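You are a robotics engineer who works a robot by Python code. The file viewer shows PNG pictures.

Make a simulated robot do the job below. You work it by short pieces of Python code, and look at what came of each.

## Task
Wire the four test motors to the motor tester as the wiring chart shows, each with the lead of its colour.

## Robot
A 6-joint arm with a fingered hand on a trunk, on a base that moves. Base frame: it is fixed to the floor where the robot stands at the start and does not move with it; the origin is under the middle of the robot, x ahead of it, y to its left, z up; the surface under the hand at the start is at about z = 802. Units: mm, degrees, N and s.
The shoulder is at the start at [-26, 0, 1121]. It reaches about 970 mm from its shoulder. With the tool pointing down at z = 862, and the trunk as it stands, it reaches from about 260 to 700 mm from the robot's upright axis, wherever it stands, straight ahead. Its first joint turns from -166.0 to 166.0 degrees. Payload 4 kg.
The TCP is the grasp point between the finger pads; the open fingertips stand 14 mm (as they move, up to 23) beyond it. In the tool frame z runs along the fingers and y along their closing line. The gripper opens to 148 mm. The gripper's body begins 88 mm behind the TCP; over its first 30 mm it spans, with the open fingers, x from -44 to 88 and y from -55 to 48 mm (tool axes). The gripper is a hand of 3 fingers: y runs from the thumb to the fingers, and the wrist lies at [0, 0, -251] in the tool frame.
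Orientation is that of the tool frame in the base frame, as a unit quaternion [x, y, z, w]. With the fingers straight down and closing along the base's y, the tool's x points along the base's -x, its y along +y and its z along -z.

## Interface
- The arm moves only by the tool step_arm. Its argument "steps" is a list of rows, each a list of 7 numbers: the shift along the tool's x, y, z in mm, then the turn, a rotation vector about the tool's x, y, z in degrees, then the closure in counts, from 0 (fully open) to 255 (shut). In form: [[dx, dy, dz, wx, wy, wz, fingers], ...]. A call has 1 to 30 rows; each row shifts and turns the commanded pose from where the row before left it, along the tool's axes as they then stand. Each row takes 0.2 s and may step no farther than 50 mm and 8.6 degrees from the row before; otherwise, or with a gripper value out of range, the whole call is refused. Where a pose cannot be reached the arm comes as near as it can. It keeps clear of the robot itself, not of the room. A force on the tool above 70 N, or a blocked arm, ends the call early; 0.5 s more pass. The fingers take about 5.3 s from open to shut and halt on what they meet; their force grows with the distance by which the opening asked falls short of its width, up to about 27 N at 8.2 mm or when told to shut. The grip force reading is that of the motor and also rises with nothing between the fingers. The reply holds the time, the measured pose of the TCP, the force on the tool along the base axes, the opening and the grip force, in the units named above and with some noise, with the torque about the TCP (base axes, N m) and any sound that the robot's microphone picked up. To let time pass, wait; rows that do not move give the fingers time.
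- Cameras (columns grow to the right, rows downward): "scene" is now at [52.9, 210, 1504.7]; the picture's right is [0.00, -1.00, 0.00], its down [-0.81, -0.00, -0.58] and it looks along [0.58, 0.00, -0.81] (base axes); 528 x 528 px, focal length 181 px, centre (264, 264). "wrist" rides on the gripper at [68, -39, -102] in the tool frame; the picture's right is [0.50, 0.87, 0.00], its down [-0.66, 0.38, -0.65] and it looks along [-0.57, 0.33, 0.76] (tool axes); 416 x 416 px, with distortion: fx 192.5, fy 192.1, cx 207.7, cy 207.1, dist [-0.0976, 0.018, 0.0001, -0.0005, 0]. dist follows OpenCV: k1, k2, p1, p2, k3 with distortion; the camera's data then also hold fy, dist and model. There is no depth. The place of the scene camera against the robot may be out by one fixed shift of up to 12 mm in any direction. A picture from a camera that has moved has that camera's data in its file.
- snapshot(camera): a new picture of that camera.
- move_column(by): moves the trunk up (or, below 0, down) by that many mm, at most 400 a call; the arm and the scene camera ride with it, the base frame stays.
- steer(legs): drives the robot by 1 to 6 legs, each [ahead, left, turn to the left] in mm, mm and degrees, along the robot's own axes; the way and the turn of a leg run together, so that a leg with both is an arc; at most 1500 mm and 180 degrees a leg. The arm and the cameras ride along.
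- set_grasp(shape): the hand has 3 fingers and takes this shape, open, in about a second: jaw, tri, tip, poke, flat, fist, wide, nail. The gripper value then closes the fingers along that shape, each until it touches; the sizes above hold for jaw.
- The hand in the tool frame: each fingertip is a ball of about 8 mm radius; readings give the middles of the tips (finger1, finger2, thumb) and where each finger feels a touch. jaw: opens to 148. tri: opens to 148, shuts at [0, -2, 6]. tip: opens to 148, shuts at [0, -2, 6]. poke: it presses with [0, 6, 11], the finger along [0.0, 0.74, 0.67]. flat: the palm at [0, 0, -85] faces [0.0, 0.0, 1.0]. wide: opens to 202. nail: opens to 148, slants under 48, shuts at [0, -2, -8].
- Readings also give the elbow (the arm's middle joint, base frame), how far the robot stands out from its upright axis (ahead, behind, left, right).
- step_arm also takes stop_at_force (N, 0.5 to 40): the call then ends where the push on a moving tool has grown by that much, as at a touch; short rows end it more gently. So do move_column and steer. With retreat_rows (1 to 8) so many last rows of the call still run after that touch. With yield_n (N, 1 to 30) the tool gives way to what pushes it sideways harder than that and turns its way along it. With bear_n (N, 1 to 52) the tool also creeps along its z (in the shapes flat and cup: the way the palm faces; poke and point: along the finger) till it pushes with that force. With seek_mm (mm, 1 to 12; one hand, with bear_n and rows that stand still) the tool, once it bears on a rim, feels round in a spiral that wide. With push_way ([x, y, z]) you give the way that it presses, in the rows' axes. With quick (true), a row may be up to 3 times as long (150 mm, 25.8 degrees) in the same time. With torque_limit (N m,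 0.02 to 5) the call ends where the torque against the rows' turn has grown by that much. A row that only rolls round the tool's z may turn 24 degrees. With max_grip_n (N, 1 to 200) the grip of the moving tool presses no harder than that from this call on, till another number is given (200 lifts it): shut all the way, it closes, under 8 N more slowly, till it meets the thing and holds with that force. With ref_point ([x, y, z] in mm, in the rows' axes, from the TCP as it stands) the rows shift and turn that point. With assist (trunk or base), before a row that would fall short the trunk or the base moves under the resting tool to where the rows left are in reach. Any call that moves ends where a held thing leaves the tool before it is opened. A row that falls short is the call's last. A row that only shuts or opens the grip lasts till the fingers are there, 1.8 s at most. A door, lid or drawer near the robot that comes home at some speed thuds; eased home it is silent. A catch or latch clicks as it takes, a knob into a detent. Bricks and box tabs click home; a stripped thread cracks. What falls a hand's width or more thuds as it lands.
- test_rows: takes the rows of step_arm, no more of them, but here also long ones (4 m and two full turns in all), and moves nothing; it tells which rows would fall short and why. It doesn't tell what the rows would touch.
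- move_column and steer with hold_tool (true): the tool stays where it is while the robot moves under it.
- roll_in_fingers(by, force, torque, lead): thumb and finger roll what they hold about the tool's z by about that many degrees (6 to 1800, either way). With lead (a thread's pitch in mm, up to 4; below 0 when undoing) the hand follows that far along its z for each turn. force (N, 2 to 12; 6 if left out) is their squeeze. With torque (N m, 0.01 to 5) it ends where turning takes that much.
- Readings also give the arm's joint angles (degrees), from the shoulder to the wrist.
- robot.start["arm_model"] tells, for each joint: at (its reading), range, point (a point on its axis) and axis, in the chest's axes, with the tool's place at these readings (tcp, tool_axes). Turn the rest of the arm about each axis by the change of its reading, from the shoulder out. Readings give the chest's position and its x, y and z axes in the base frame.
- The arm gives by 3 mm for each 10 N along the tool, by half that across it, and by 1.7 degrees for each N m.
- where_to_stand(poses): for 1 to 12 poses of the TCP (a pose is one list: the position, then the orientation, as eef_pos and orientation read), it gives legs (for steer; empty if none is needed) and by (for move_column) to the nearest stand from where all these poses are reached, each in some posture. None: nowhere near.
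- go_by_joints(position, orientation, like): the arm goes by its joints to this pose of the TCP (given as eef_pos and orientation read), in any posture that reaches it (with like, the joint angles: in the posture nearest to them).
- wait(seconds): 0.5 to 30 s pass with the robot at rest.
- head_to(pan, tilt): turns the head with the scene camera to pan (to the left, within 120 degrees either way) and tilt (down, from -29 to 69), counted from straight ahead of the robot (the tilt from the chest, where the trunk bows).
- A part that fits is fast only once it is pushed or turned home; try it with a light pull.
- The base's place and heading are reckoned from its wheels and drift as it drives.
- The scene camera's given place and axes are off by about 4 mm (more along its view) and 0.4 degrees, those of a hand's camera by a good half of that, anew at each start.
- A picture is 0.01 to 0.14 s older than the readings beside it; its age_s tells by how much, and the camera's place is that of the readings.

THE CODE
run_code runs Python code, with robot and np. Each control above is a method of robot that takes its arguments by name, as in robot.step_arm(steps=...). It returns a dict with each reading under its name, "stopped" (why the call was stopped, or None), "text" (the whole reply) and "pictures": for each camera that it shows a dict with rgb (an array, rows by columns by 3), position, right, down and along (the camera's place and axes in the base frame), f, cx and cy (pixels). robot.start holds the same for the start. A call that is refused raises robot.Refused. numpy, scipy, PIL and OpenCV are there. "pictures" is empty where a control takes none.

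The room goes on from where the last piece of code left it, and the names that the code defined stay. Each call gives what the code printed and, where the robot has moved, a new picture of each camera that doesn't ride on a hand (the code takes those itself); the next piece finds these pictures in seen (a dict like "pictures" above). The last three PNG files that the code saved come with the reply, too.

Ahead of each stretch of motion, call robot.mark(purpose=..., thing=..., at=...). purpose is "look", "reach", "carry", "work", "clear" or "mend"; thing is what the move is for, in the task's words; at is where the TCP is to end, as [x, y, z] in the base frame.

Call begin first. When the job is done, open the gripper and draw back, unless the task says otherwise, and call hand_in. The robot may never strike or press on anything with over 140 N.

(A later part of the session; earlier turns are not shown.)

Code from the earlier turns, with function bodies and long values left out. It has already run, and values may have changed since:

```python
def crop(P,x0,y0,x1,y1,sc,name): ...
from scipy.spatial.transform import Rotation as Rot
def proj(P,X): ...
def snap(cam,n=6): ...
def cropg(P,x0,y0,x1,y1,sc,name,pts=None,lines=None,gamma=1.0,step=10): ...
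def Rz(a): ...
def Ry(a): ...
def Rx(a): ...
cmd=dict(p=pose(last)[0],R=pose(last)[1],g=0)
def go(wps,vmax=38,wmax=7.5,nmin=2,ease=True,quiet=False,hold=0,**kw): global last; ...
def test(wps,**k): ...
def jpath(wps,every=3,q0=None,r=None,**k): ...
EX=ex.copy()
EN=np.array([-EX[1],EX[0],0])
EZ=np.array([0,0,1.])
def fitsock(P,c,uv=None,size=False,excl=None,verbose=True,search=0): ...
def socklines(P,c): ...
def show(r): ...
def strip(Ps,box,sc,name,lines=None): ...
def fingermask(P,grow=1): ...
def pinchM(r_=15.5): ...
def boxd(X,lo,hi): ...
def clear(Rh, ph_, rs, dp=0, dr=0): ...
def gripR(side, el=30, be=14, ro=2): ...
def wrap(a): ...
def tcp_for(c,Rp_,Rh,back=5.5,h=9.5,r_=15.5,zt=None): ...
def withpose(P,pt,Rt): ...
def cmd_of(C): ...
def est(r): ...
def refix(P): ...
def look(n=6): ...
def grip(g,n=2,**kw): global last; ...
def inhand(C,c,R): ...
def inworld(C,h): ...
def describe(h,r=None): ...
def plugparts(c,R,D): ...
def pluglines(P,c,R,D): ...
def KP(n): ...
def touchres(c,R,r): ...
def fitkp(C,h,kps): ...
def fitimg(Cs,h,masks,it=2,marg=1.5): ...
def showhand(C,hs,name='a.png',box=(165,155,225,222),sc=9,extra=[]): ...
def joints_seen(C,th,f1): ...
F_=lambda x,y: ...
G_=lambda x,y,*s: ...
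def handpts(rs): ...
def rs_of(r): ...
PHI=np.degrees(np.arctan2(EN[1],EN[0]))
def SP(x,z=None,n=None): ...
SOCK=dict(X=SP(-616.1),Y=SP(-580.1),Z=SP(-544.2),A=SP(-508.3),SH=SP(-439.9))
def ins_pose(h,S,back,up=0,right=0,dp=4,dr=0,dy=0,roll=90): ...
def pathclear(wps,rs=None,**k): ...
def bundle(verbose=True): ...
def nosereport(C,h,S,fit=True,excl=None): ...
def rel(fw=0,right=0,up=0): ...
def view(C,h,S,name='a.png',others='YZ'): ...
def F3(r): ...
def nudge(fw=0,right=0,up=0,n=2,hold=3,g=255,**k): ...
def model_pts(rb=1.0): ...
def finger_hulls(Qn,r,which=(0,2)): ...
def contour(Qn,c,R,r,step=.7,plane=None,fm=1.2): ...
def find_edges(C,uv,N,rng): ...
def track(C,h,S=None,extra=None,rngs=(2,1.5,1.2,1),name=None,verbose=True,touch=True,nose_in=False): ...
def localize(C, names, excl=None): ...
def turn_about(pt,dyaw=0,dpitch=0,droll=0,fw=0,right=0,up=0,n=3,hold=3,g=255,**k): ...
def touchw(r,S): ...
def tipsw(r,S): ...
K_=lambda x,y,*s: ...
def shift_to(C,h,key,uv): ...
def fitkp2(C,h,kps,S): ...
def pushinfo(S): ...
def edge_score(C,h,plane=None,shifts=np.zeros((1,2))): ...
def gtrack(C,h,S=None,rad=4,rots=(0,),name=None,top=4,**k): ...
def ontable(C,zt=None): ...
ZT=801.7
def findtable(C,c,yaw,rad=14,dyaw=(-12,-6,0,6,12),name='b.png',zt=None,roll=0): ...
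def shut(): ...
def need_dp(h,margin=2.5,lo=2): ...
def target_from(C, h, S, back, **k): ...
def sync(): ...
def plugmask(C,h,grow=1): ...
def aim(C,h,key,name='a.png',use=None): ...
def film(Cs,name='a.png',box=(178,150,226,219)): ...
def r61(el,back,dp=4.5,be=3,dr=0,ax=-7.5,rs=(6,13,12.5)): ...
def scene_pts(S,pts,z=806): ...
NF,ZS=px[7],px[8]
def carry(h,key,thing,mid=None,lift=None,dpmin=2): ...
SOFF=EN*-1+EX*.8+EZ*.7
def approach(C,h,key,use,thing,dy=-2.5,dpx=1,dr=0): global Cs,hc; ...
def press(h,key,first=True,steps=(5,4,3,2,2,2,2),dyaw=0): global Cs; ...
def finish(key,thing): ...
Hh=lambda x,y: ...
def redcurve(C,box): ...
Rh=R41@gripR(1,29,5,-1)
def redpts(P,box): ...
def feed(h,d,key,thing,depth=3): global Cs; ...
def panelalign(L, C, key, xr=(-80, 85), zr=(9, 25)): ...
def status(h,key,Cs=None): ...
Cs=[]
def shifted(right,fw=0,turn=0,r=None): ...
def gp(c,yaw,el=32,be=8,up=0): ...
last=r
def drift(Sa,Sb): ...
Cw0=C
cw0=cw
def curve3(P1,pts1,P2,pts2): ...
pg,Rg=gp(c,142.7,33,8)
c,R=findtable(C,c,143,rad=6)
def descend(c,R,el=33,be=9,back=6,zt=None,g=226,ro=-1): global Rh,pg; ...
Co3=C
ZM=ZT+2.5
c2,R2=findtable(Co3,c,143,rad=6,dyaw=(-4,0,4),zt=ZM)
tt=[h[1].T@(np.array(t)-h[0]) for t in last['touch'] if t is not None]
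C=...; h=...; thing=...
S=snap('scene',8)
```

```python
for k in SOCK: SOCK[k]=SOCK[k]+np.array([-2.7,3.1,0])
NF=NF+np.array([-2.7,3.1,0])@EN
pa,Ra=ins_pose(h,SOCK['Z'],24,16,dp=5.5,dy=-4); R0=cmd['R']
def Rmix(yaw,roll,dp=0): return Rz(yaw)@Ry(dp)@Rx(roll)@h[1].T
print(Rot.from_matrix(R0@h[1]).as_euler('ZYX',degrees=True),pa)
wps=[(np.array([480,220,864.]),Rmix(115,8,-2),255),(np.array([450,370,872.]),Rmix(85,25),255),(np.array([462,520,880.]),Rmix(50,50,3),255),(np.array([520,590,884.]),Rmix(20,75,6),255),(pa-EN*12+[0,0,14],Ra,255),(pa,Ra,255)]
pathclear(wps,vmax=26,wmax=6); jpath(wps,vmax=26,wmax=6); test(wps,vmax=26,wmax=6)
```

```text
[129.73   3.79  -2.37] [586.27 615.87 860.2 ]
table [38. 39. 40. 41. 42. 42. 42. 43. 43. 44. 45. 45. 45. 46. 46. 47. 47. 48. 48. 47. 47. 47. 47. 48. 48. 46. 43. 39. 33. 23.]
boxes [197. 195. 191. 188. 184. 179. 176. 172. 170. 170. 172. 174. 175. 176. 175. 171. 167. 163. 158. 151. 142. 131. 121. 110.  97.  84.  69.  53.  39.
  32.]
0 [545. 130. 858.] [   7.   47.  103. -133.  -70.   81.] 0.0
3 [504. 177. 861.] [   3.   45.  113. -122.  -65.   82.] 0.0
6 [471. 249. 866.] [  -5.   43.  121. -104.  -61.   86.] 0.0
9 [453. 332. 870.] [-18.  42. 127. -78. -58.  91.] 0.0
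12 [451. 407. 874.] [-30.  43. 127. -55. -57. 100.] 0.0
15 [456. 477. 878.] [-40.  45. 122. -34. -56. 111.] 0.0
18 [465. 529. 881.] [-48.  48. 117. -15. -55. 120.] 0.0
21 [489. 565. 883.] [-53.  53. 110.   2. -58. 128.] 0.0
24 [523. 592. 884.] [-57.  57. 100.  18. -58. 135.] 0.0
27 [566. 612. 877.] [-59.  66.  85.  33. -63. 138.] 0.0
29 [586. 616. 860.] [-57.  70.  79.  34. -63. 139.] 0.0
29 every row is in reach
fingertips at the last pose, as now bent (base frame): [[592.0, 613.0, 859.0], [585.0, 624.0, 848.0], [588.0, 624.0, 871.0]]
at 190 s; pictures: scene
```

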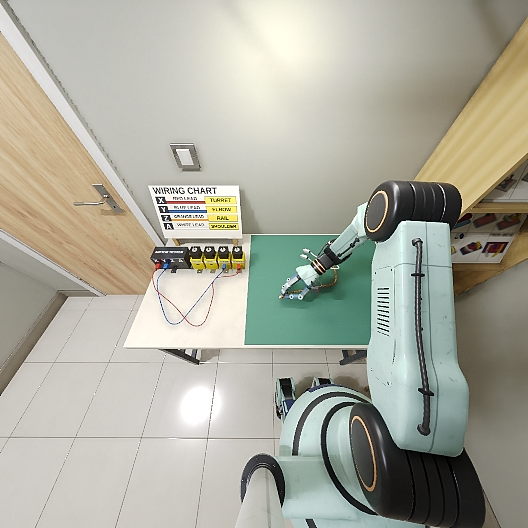

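```python
r=go(wps[:2],vmax=24,wmax=6,hold=0)
C=look(4); h=gtrack(C,h,rad=3,rots=(-4,0,4),name='b.png'); describe(h); print(need_dp(h))
S=snap('scene',8); crop(S,215,228,365,352,7,'c.png'); cropg(C,0,0,416,416,2.5,'a.png',step=20)
```

```text
{'stopped': None, 'time_s': 192.8, 'eef_pos': [449.0, 370.0, 871.5], 'force': [-0.1, 0.3, 0.2], 'moment': [-0.02, 0.02, -0.02], 'finger_gap': 10.3, 'finger_force': 7.3, 'fingertips': [[5.6, 3.6, 3.3], [-9.7, 9.0, 5.3], [-0.1, -11.3, 6.6]]}
{'touch': [[1.2, 2.7, 8.7], [-7.7, 4.2, 4.5], [-1.7, -6.7, 5.6]]}
err [-1.   0.  -0.5] [0.2  0.21 0.17]
scores [0.44 0.44 0.43 0.43] edges 102 med 0.20 sd [0.32 0.2  0.52 2.16 0.99 0.59]
tips in plug frame [array([-0.04, -0.5 , 13.78]), array([ -5.43, -11.87,   3.34]), array([-2.33, 10.36,  1.86])]
touch in plug frame [array([ 2.13, -2.  ,  7.28]), array([-5.77, -6.62,  3.37]), array([-3.33,  5.63,  3.  ])]
el 31.7 beta 6.4 pinch line [0.13 0.99 0.03]
2.0
at 193 s; pictures: scene, b.png, c.png, a.png
```

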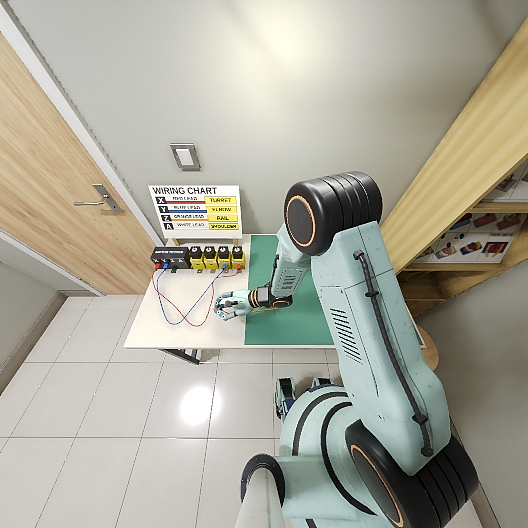

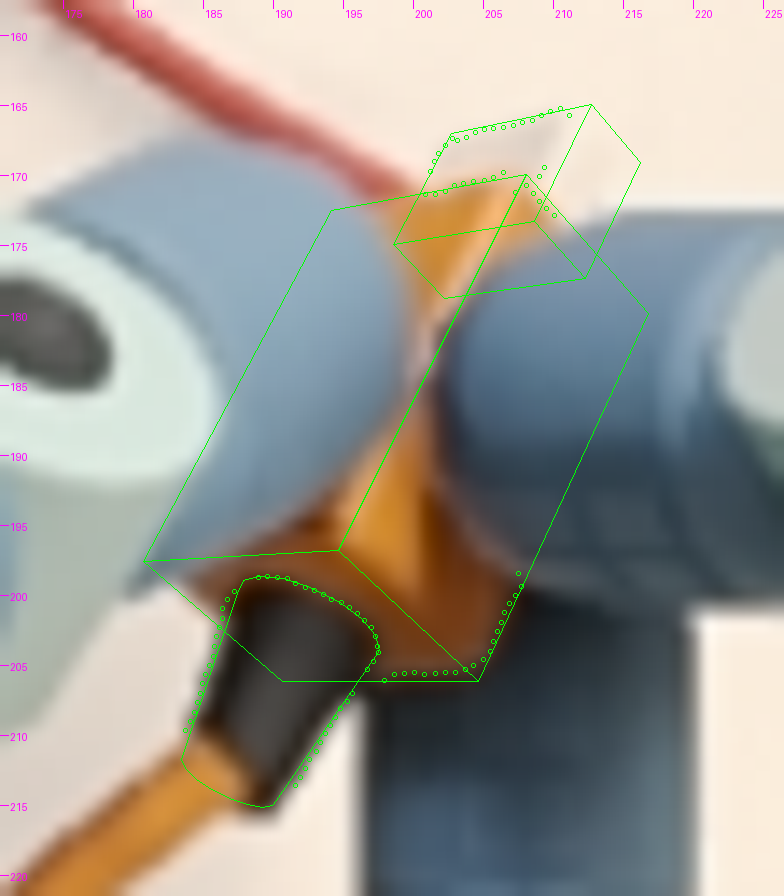

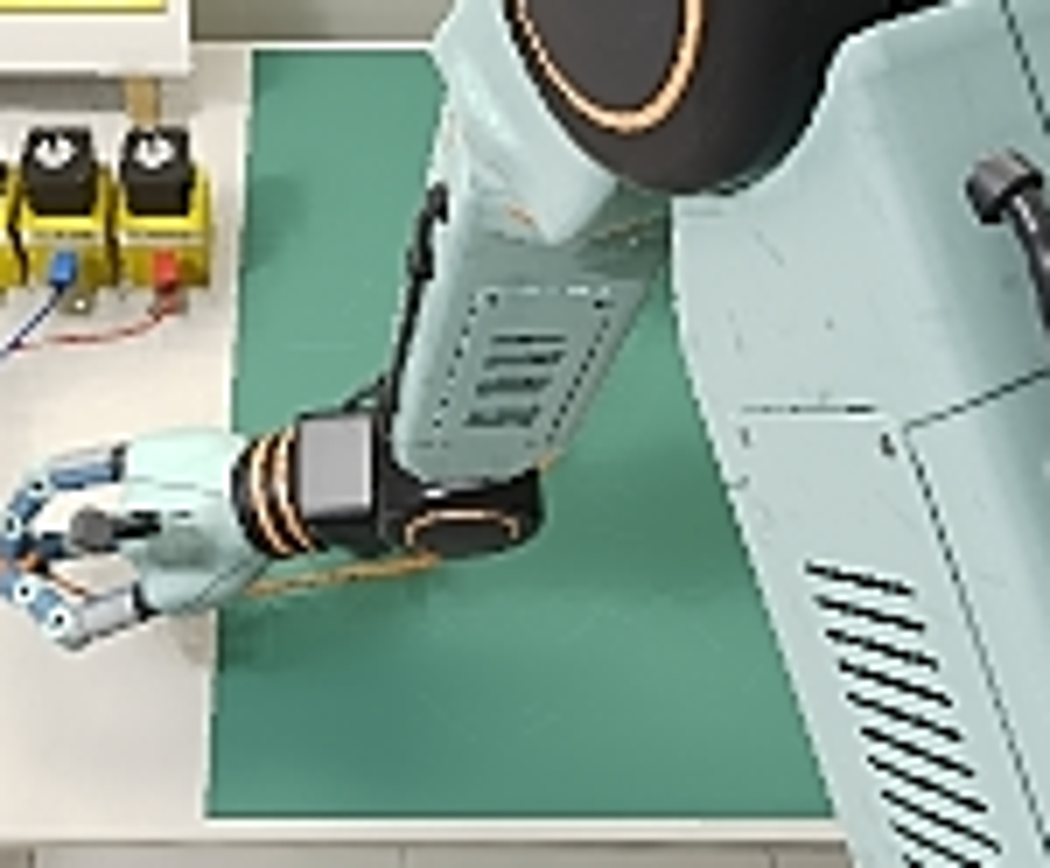

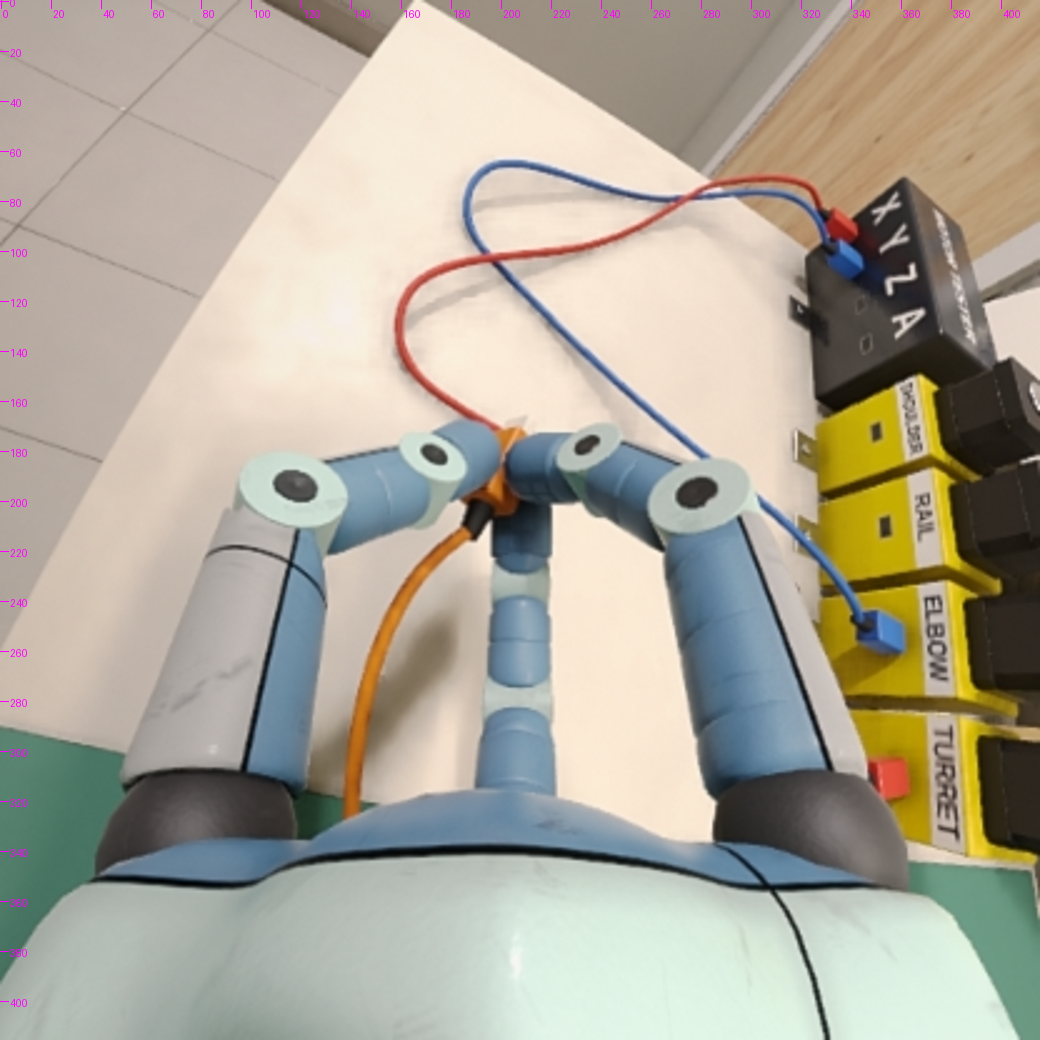

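```python
Cm1=C
for k in ['SH','RA']: print(k,((fitsock(C,SOCK[k],search=5)-SOCK[k])@np.c_[EN,EX,EZ]).round(2))
key='Z'
r=go(wps[2:],vmax=24,wmax=6,hold=1); sync()
C=look(6); h=gtrack(C,h,rad=3,rots=(-4,0,4),name='b.png'); describe(h); print(need_dp(h)); Cz1=C
S=snap('scene',8); crop(S,125,228,365,352,5,'c.png'); cropg(C,0,0,416,416,2.5,'a.png',step=20,lines=sum([socklines(C,SOCK[k]) for k in ['Z','A','SH','RA']],[]))
```

```text
sock [646.8  527.82 843.11] n,x 706.36 -444.96  rms 2.6
SH [ 0.   -2.05  0.85]
sock [654.16 467.36 843.34] n,x 706.30 -384.05  rms 4.2
RA [-0.   -2.24  1.12]
{'stopped': None, 'time_s': 197.1, 'eef_pos': [586.3, 616.4, 859.8], 'force': [-0.2, -0.2, 0.1], 'moment': [0.02, -0.01, 0.0], 'finger_gap': 7.6, 'finger_force': 7.0, 'fingertips': [[4.7, 3.1, 3.6], [-10.1, 8.7, 6.8], [-0.1, -11.3, 6.6]]}
{'touch': [[-0.2, 2.4, 7.7], [-7.3, 3.9, 6.6], [-2.1, -7.4, 6.2]]}
err [ 0.03  0.53 -0.4 ] [0.14 0.11 0.17]
scores [0.7 0.7 0.7 0.7] edges 122 med 0.20 sd [0.34 0.18 0.56 1.31 0.57 0.39]
tips in plug frame [array([-1.35, -0.57, 13.28]), array([ -4.75, -11.96,   2.36]), array([-2.79, 10.31,  2.37])]
touch in plug frame [array([-0.14, -2.28,  7.2 ]), array([-4.22, -6.44,  2.75]), array([-3.58,  5.99,  2.54])]
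el 28.4 beta 5.6 pinch line [0.12 0.99 0.05]
2.0
at 197 s; pictures: scene, b.png, c.png, a.png
```

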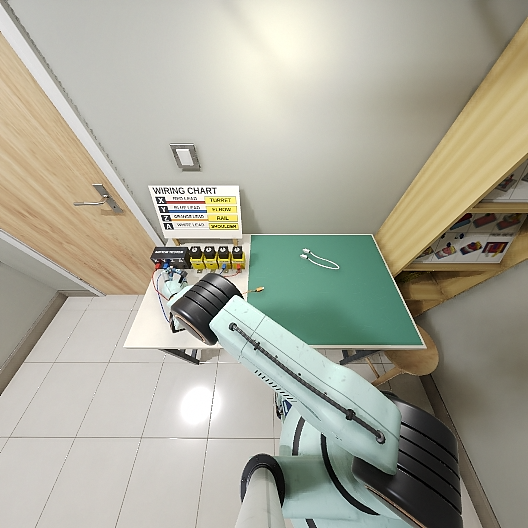

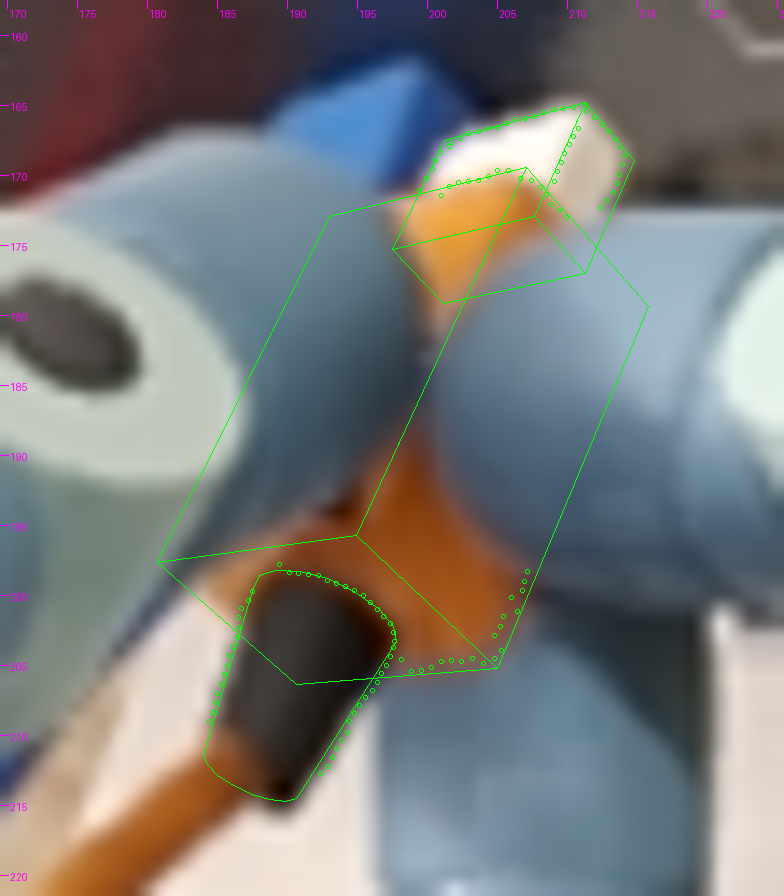

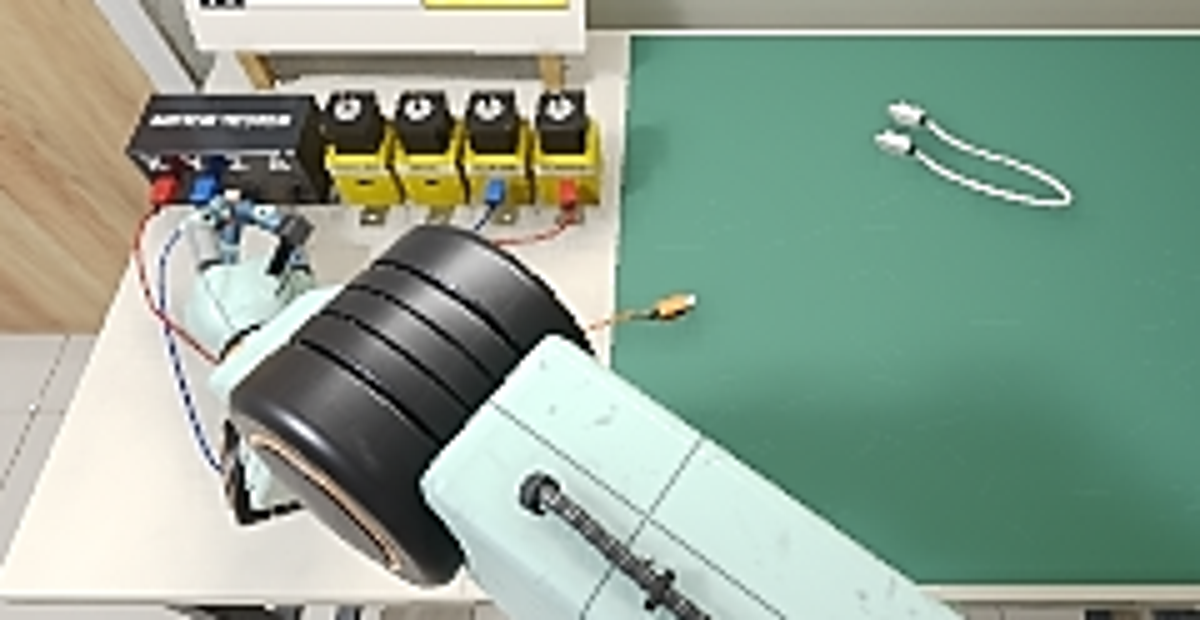

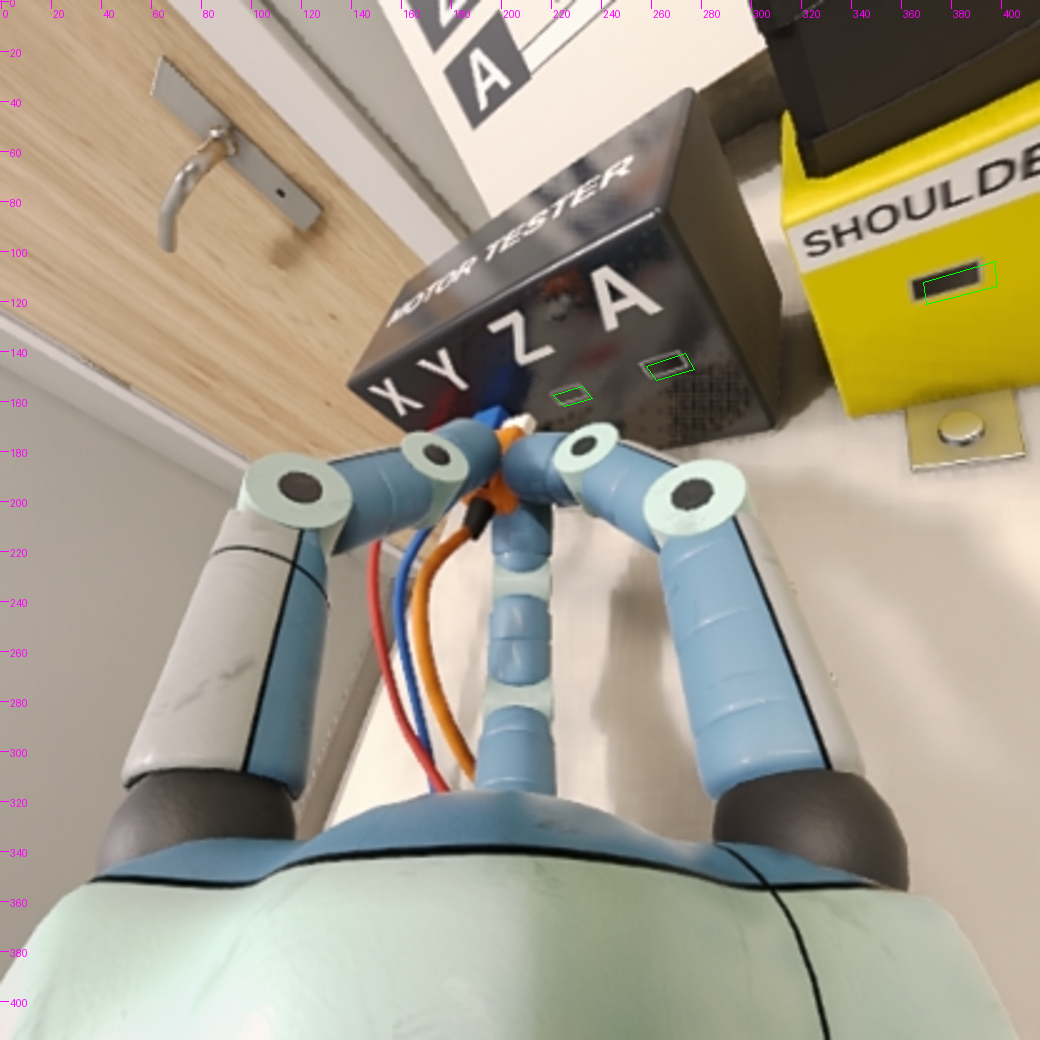

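```python
def shift3(C,names,S_,search=4):
    A_=np.zeros((3,3)); b_=np.zeros(3); o=[]
    for k in names:
        f=fitsock(C,S_[k],search=search,verbose=False); v=f-C['position']; dist=np.linalg.norm(v); v/=dist; M=(np.eye(3)-np.outer(v,v))/dist**2; A_+=M; b_+=M@(f-S_[k]); o.append((k,f,v))
    s=np.linalg.solve(A_,b_); B=np.c_[EN,EX,EZ]
    print('shift',(s@B).round(2),[(k,((f-S_[k])@B).round(2)[1:].tolist(),round(np.linalg.norm(np.cross(f-S_[k]-s,v)),2)) for k,f,v in o]); return s
s=shift3(Cz1,['Z','A','SH'],SOCK)
OLD={k:v-np.array([-2.7,3.1,0]) for k,v in SOCK.items()}
for n_ in ['C27','C28','C29','C36','C37','C38','C40']:
    P_=globals()[n_]; vis=[k for k in ['Y','Z','A','SH'] if (lambda u:5<u[0]<400 and 10<u[1]<162)(proj(P_,OLD[k])[0])]
    print(n_,P_['pt'].round(0),vis)
    if len(vis)>=3: shift3(P_,vis,OLD,search=2.5)
```

```text
shift [ 1.86 -2.33  0.11] [('Z', [-0.75, 1.49], np.float64(0.13)), ('A', [-1.26, 1.65], np.float64(0.02)), ('SH', [-2.45, 1.78], np.float64(0.1))]
C27 [594. 690. 847.] ['Y', 'Z', 'A']
shift [-0.15  0.13 -0.94] [('Y', [0.11, -1.1], np.float64(0.03)), ('Z', [0.13, -1.09], np.float64(0.03)), ('A', [0.2, -1.0], np.float64(0.05))]
C28 [594. 690. 847.] ['Y', 'Z', 'A']
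shift [-0.03  0.07 -0.48] [('Y', [0.07, -0.55], np.float64(0.04)), ('Z', [0.06, -0.53], np.float64(0.03)), ('A', [0.08, -0.42], np.float64(0.07))]
C29 [599. 689. 847.] ['Y', 'Z', 'A']
shift [ 1.   -0.02 -0.38] [('Y', [0.2, 0.38], np.float64(0.06)), ('Z', [-0.11, 0.44], np.float64(0.02)), ('A', [-0.49, 0.57], np.float64(0.09))]
C36 [588. 465. 838.] ['SH']
C37 [591. 467. 818.] ['SH']
C38 [588. 647. 857.] ['Y', 'Z', 'A']
shift [-0.33  0.07  0.49] [('Y', [-0.25, 0.21], np.float64(0.0)), ('Z', [-0.14, 0.15], np.float64(0.04)), ('A', [-0.0, 0.25], np.float64(0.04))]
C40 [608. 646. 846.] ['Z', 'A']
at 197 s; pictures: none, as the robot has not moved
```

```python
for k in SOCK: SOCK[k]=SOCK[k]+s
NF=NF+s@EN
L,h,d=approach(C,h,key,['Z','A'],thing,dy=-3,dpx=2.5,dr=0); describe(h); cropg(L,0,0,416,416,2.5,'b.png',step=20); print(last['moment'])
```

```text
nose: back 23.35 right -0.58 up 15.04 yaw,pitch,roll [-0.82  4.47 91.63]
None [0.11 0.72 0.3 ] [[-1.3, 2.2, 7.9], [-7.5, 4.1, 5.8], [-2.0, -5.9, 5.8]]
scores [0.7] edges 117 med 0.21 sd [0.35 0.19 0.57 1.3  0.58 0.4 ]
raw nose: back 5.61 right -1.55 up 0.16 yaw,pitch,roll [-3.39  4.02 89.25]
nose: back 5.28 right -0.63 up -0.31 yaw,pitch,roll [-3.39  4.02 89.25]
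tips in plug frame [array([-1.66, -0.27, 13.88]), array([ -5.18, -11.52,   2.86]), array([-3.11, 10.74,  3.11])]
touch in plug frame [array([-0.86, -2.19,  6.74]), array([-5.4 , -6.2 ,  3.61]), array([-4.04,  5.12,  4.08])]
el 28.8 beta 5.5 pinch line [0.13 0.99 0.06]
[0.03, -0.03, 0.0]
at 199 s; pictures: scene, a.png, b.png
```

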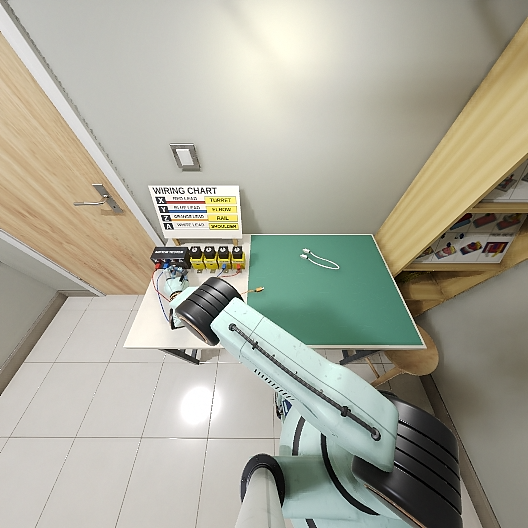

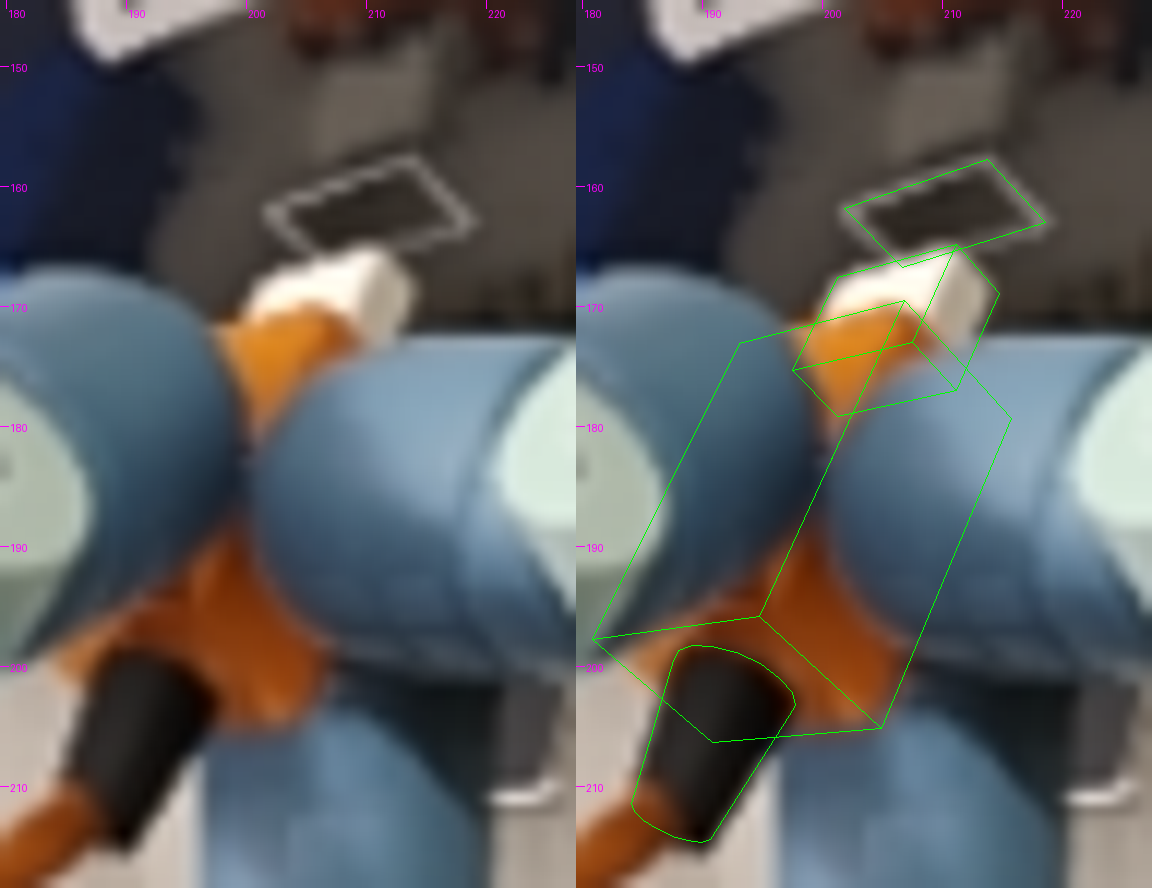

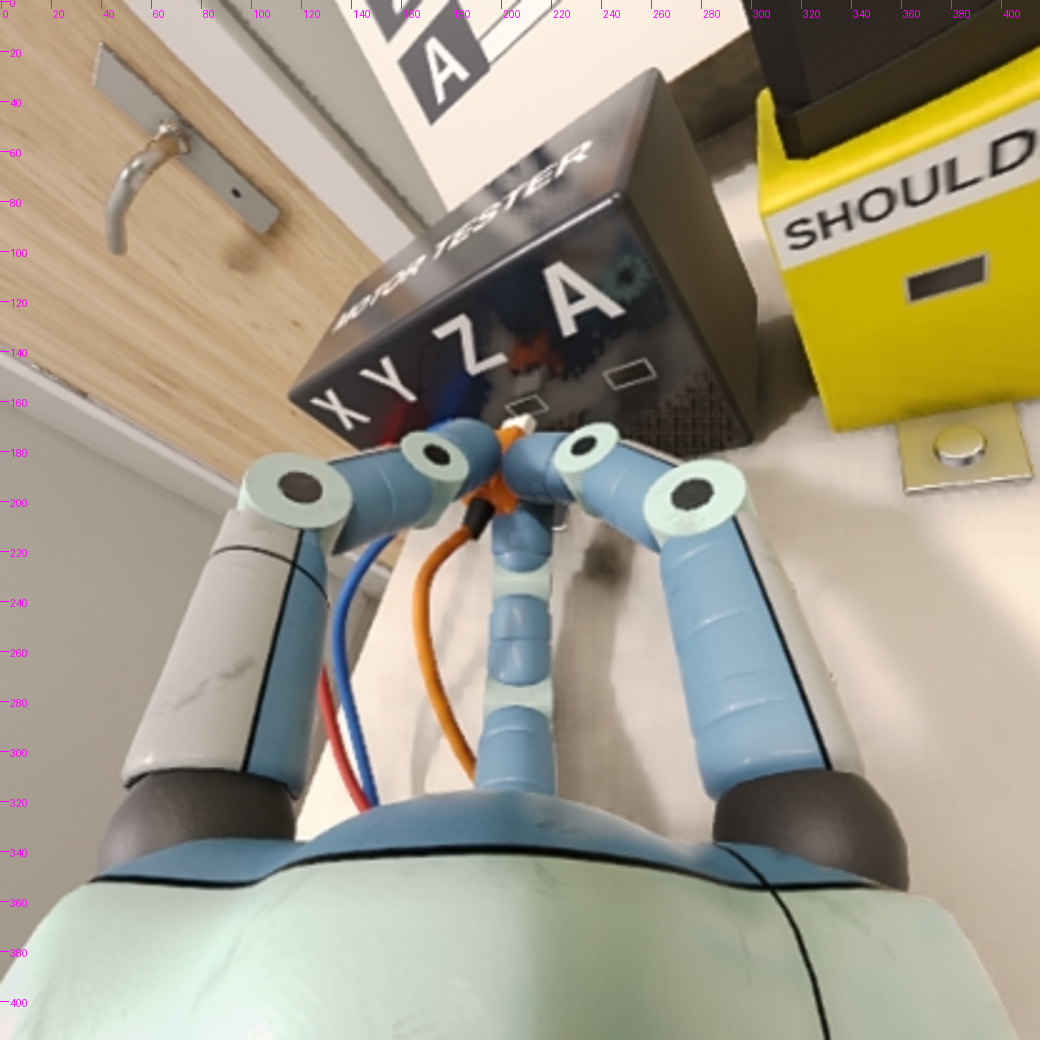

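```python
hc=feed(h,d,key,thing); pushinfo(SOCK[key]); film(Cs)
```

```text
F(fw,right,up) [-3.21  1.24  0.22] M [0.01, 0.01, 0.01] grip 10.3 None None
nose: back -1.64 right 0.16 up 0.16 yaw,pitch,roll [-3.56  5.81 82.28]
   touch [array([ 1.1, -2.7,  7. ]), array([-5.1, -5.6,  3.1]), array([-3. ,  6.1,  4. ])]
   tcp [-25.8   9.6   4.7] [array([-18.2,   7.1,   1. ]), array([-24.5,   3.2,  -1.8]), array([-21.2,   2.7,   9.7])]
at 201 s; pictures: scene, a.png
```

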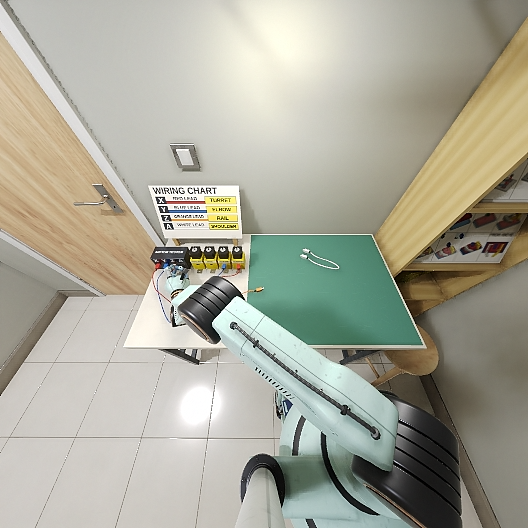

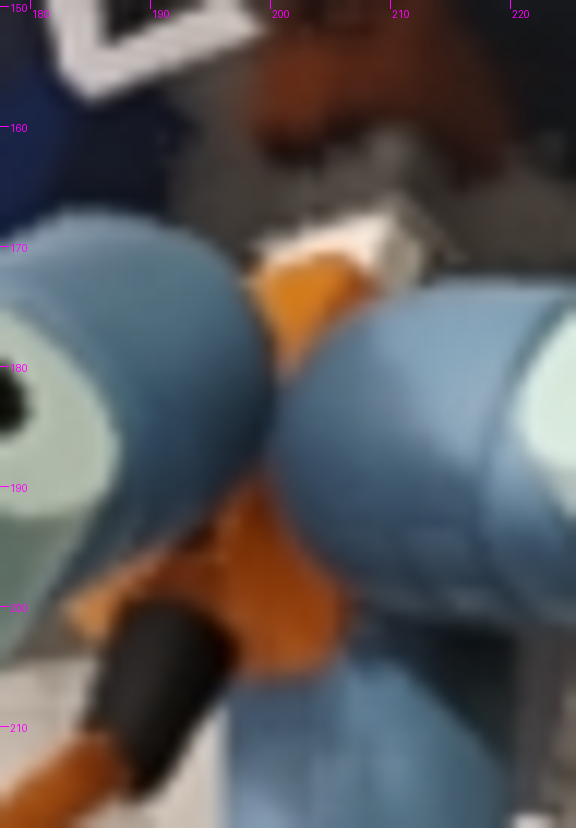

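```python
def press(h,key,first=True,steps=(5,4,3,2,2,2,2),dyaw=0,r0=0,rights=(.3,-.3)):
    global Cs
    Cs=[]; snapped=False
    if first: r=nudge(3,r0,0,n=3,hold=2,max_grip_n=200); h=status(h,key,Cs); pushinfo(SOCK[key])
    for i,s in enumerate(steps):
        if snapped: s=2
        r=turn_about(SOCK[key]-EN*21+EX*5,dyaw=dyaw/2 if i<2 else 0,fw=s,right=rights[i] if i<len(rights) else -.2,n=max(2,int(s*.8)),hold=2); h=status(h,key,Cs); pushinfo(SOCK[key])
        was=snapped; snapped|=r.get('heard')=='snap'; f=F3(r)
        tt=[h[1].T@(np.array(t)-h[0]) for t in (r.get('touch') or [None]*3)[1:] if t is not None and t[2]>-8]
        if snapped and (was or f[0]<-19) or f[0]<-23 or r['stopped']: break
        if len(tt)<1 or np.mean(tt,0)[0]>0 or np.mean(tt,0)[2]>8: print('slipping'); break
    film(Cs[-4:]); print('snapped',snapped); return h,snapped
hc,ok=press(hc,key,dyaw=-3,r0=.3)
```

```text
F(fw,right,up) [-6.05  3.88  1.37] M [0.01, -0.04, -0.01] grip 27.4 None {}
nose: back -2.00 right 0.15 up 0.03 yaw,pitch,roll [-0.94  4.03 86.23]
   touch [array([ 2. , -3.9,  8.1]), array([-4.7, -6.9,  5. ]), array([-3.2,  6.4,  5.3])]
   tcp [-25.   11.5   4.3] [array([-16.8,   9. ,  -1.3]), array([-23.7,   6. ,  -4.2]), array([-21.3,   5.4,   9. ])]
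F(fw,right,up) [-12.21   6.44   2.82] M [-0.01, -0.03, 0.03] grip 26.5 None [[-0.4, 4.5, 8.8], [-6.7, 5.1, 5.1], [-2.4, -6.2, 4.6]] {}
nose: back -2.69 right 0.11 up -0.12 yaw,pitch,roll [ 1.73  2.28 95.36]
   touch [array([ 2. , -3.1,  9. ]), array([-3.9, -5.9,  5.7]), array([-3.2,  6. ,  3.7])]
   tcp [-23.6  12.2   3.1] [array([-15.7,  10.1,  -2.6]), array([-21.8,   6.7,  -4.9]), array([-20.6,   5.9,   7.1])]
F(fw,right,up) [-16.66   7.29   1.11] M [-0.05, 0.01, 0.07] grip 27.0 None [[-2.6, 3.6, 7.7], [-5.3, 4.9, 5.6], [-1.7, -6.0, 4.9]] {}
nose: back -3.41 right -0.32 up -0.26 yaw,pitch,roll [ 5.84  6.58 91.21]
   touch [array([ 1.6, -3.2,  6.8]), array([-1.1, -5.4,  5.6]), array([-1.6,  6. ,  4.3])]
   tcp [-21.   12.7   4.7] [array([-15. ,   9. ,  -0.8]), array([-18. ,   8.1,  -2.7]), array([-17.3,   7. ,   8.8])]
F(fw,right,up) [-15.38   5.75   1.  ] M [-0.07, -0.01, 0.02] grip 27.5 None [[-1.8, 4.2, 7.7], [-5.8, 6.7, 5.1], [-2.0, -5.8, 4.9]] {'heard': 'snap'}
nose: back -7.61 right -0.76 up -0.93 yaw,pitch,roll [ 4.77  7.2  92.18]
   touch [array([ 2.2, -3. ,  7.7]), array([-1.2, -6.9,  6.2]), array([-1.5,  6. ,  4. ])]
   tcp [-16.6  11.8   4.4] [array([-10.3,   9.1,  -1.3]), array([-14.3,   7.8,  -4.7]), array([-13. ,   6. ,   8.2])]
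F(fw,right,up) [-19.34   7.17   0.71] M [-0.01, -0.04, -0.03] grip 27.0 None [[-2.2, 3.8, 9.4], [-5.4, 7.1, 4.7], [-1.8, -5.9, 5.1]] {}
nose: back -7.75 right -0.59 up -0.66 yaw,pitch,roll [ 3.06  5.26 93.29]
   touch [array([ 3.7, -3.1,  6.6]), array([-1.5, -7. ,  7. ]), array([-0.9,  6.1,  3.9])]
   tcp [-16.6  11.4   3.8] [array([-8.9,  7.4, -2. ]), array([-14.5,   7.9,  -5.4]), array([-12.8,   5.5,   7.7])]
snapped True
at 207 s; pictures: scene, a.png
```

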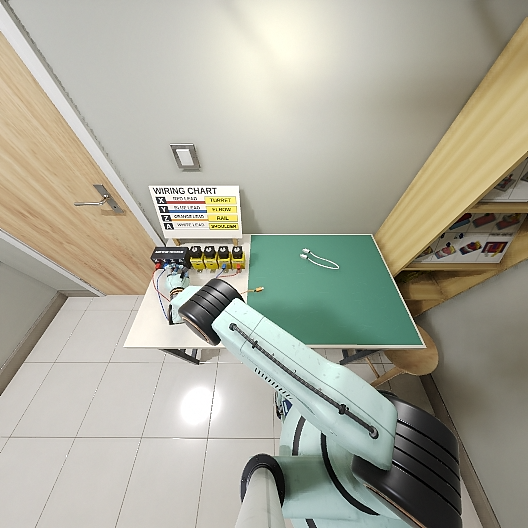

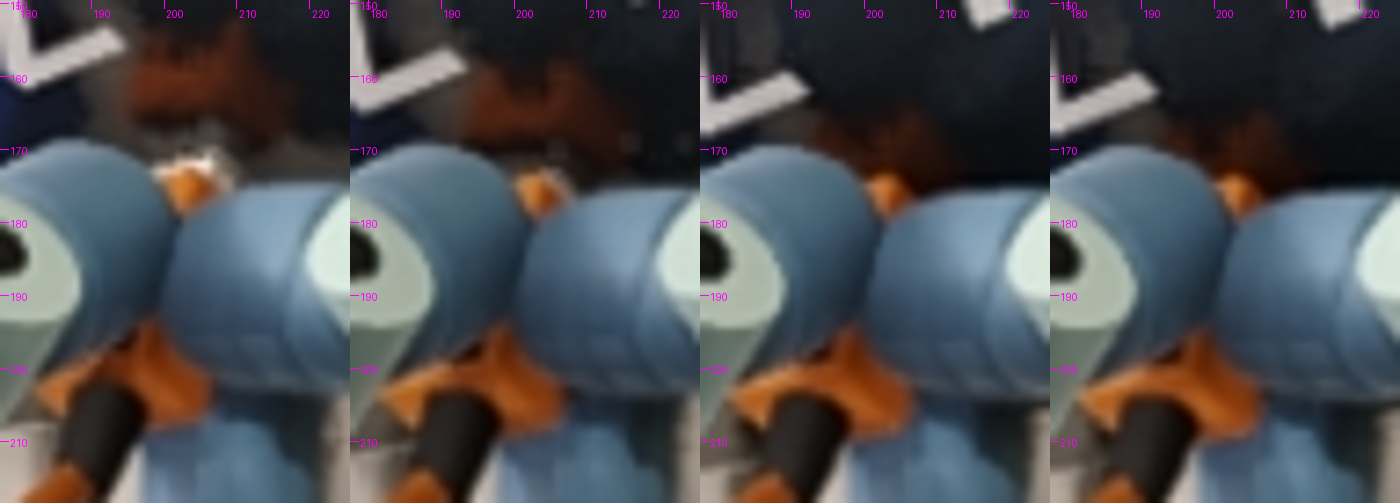

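```python
def finish(key,thing,g1=229,g2=220,back=6):
    p,_=est(last); dd=p-cmd['p']; n0=p@EN
    r=nudge(dd@EN-5,dd@EX,dd[2],n=4,hold=3); pushinfo(SOCK[key])
    for i in range(3):
        if F3(last)[0]>2.5: break
        r=nudge(-np.clip((4.5-F3(last)[0])*.5,1,3),0,0,n=1,hold=3); pushinfo(SOCK[key])
    if F3(last)[0]<2 or n0-est(last)[0]@EN>4: print('CHECK: pull'); return None
    robot.mark(purpose='clear',thing=thing,at=rel(-30,30,35).tolist())
    go([(rel(1),cmd['R'],g1)],nmin=1,hold=1,quiet=True)
    tipw=cmd['p']+cmd['R']@pinchM(15); dR=Rz(PHI+20)@Ry(8)@Rz(-PHI-20)
    r=go([(tipw+dR@(cmd['p']-tipw)-EN*back,dR@cmd['R'],g2)],wmax=2,ease=False,quiet=True); print(F3(r),r.get('touch'),tipsw(r,SOCK[key])); sync()
    C=look(4); S=SOCK[key]+SOFF
    hx=gtrack(C,inhand(C,S-EN*11.5,Rz(PHI)@Rx(90)),S,rots=(-4,0,4),name='b.png',touch=False,nose_in=True); nosereport(C,hx,S)
    cropg(C,0,0,416,416,2.5,'a.png',step=20); return C
Cf=finish(key,thing)
S=snap('scene',16); cropg(S,238,275,274,303,26,'c.png',step=5)
```

```text
F(fw,right,up) [ 4.65 -0.58 -0.21] M [-0.01, -0.05, -0.07] grip 26.9 None {}
   tcp [-19.5  11.4   3.8] [array([-11.9,   9.4,  -2.1]), array([-17.4,   7.1,  -3.2]), array([-15.8,   4.8,   8. ])]
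[-0.38 -0.15  0.  ] None [array([-16.7,  24.1,   0.6]), array([-31.2,  -0.1,  -9. ]), array([-21.7,   0.5,  17.7])]
scores [0.71 0.71 0.71 0.71] edges 132 med 0.12 sd [0.2  0.14 0.41 1.89 0.74 0.76]
nose: back -7.08 right 0.24 up 0.65 yaw,pitch,roll [-3.78 -0.92 92.06]
at 211 s; pictures: scene, b.png, a.png, c.png
```

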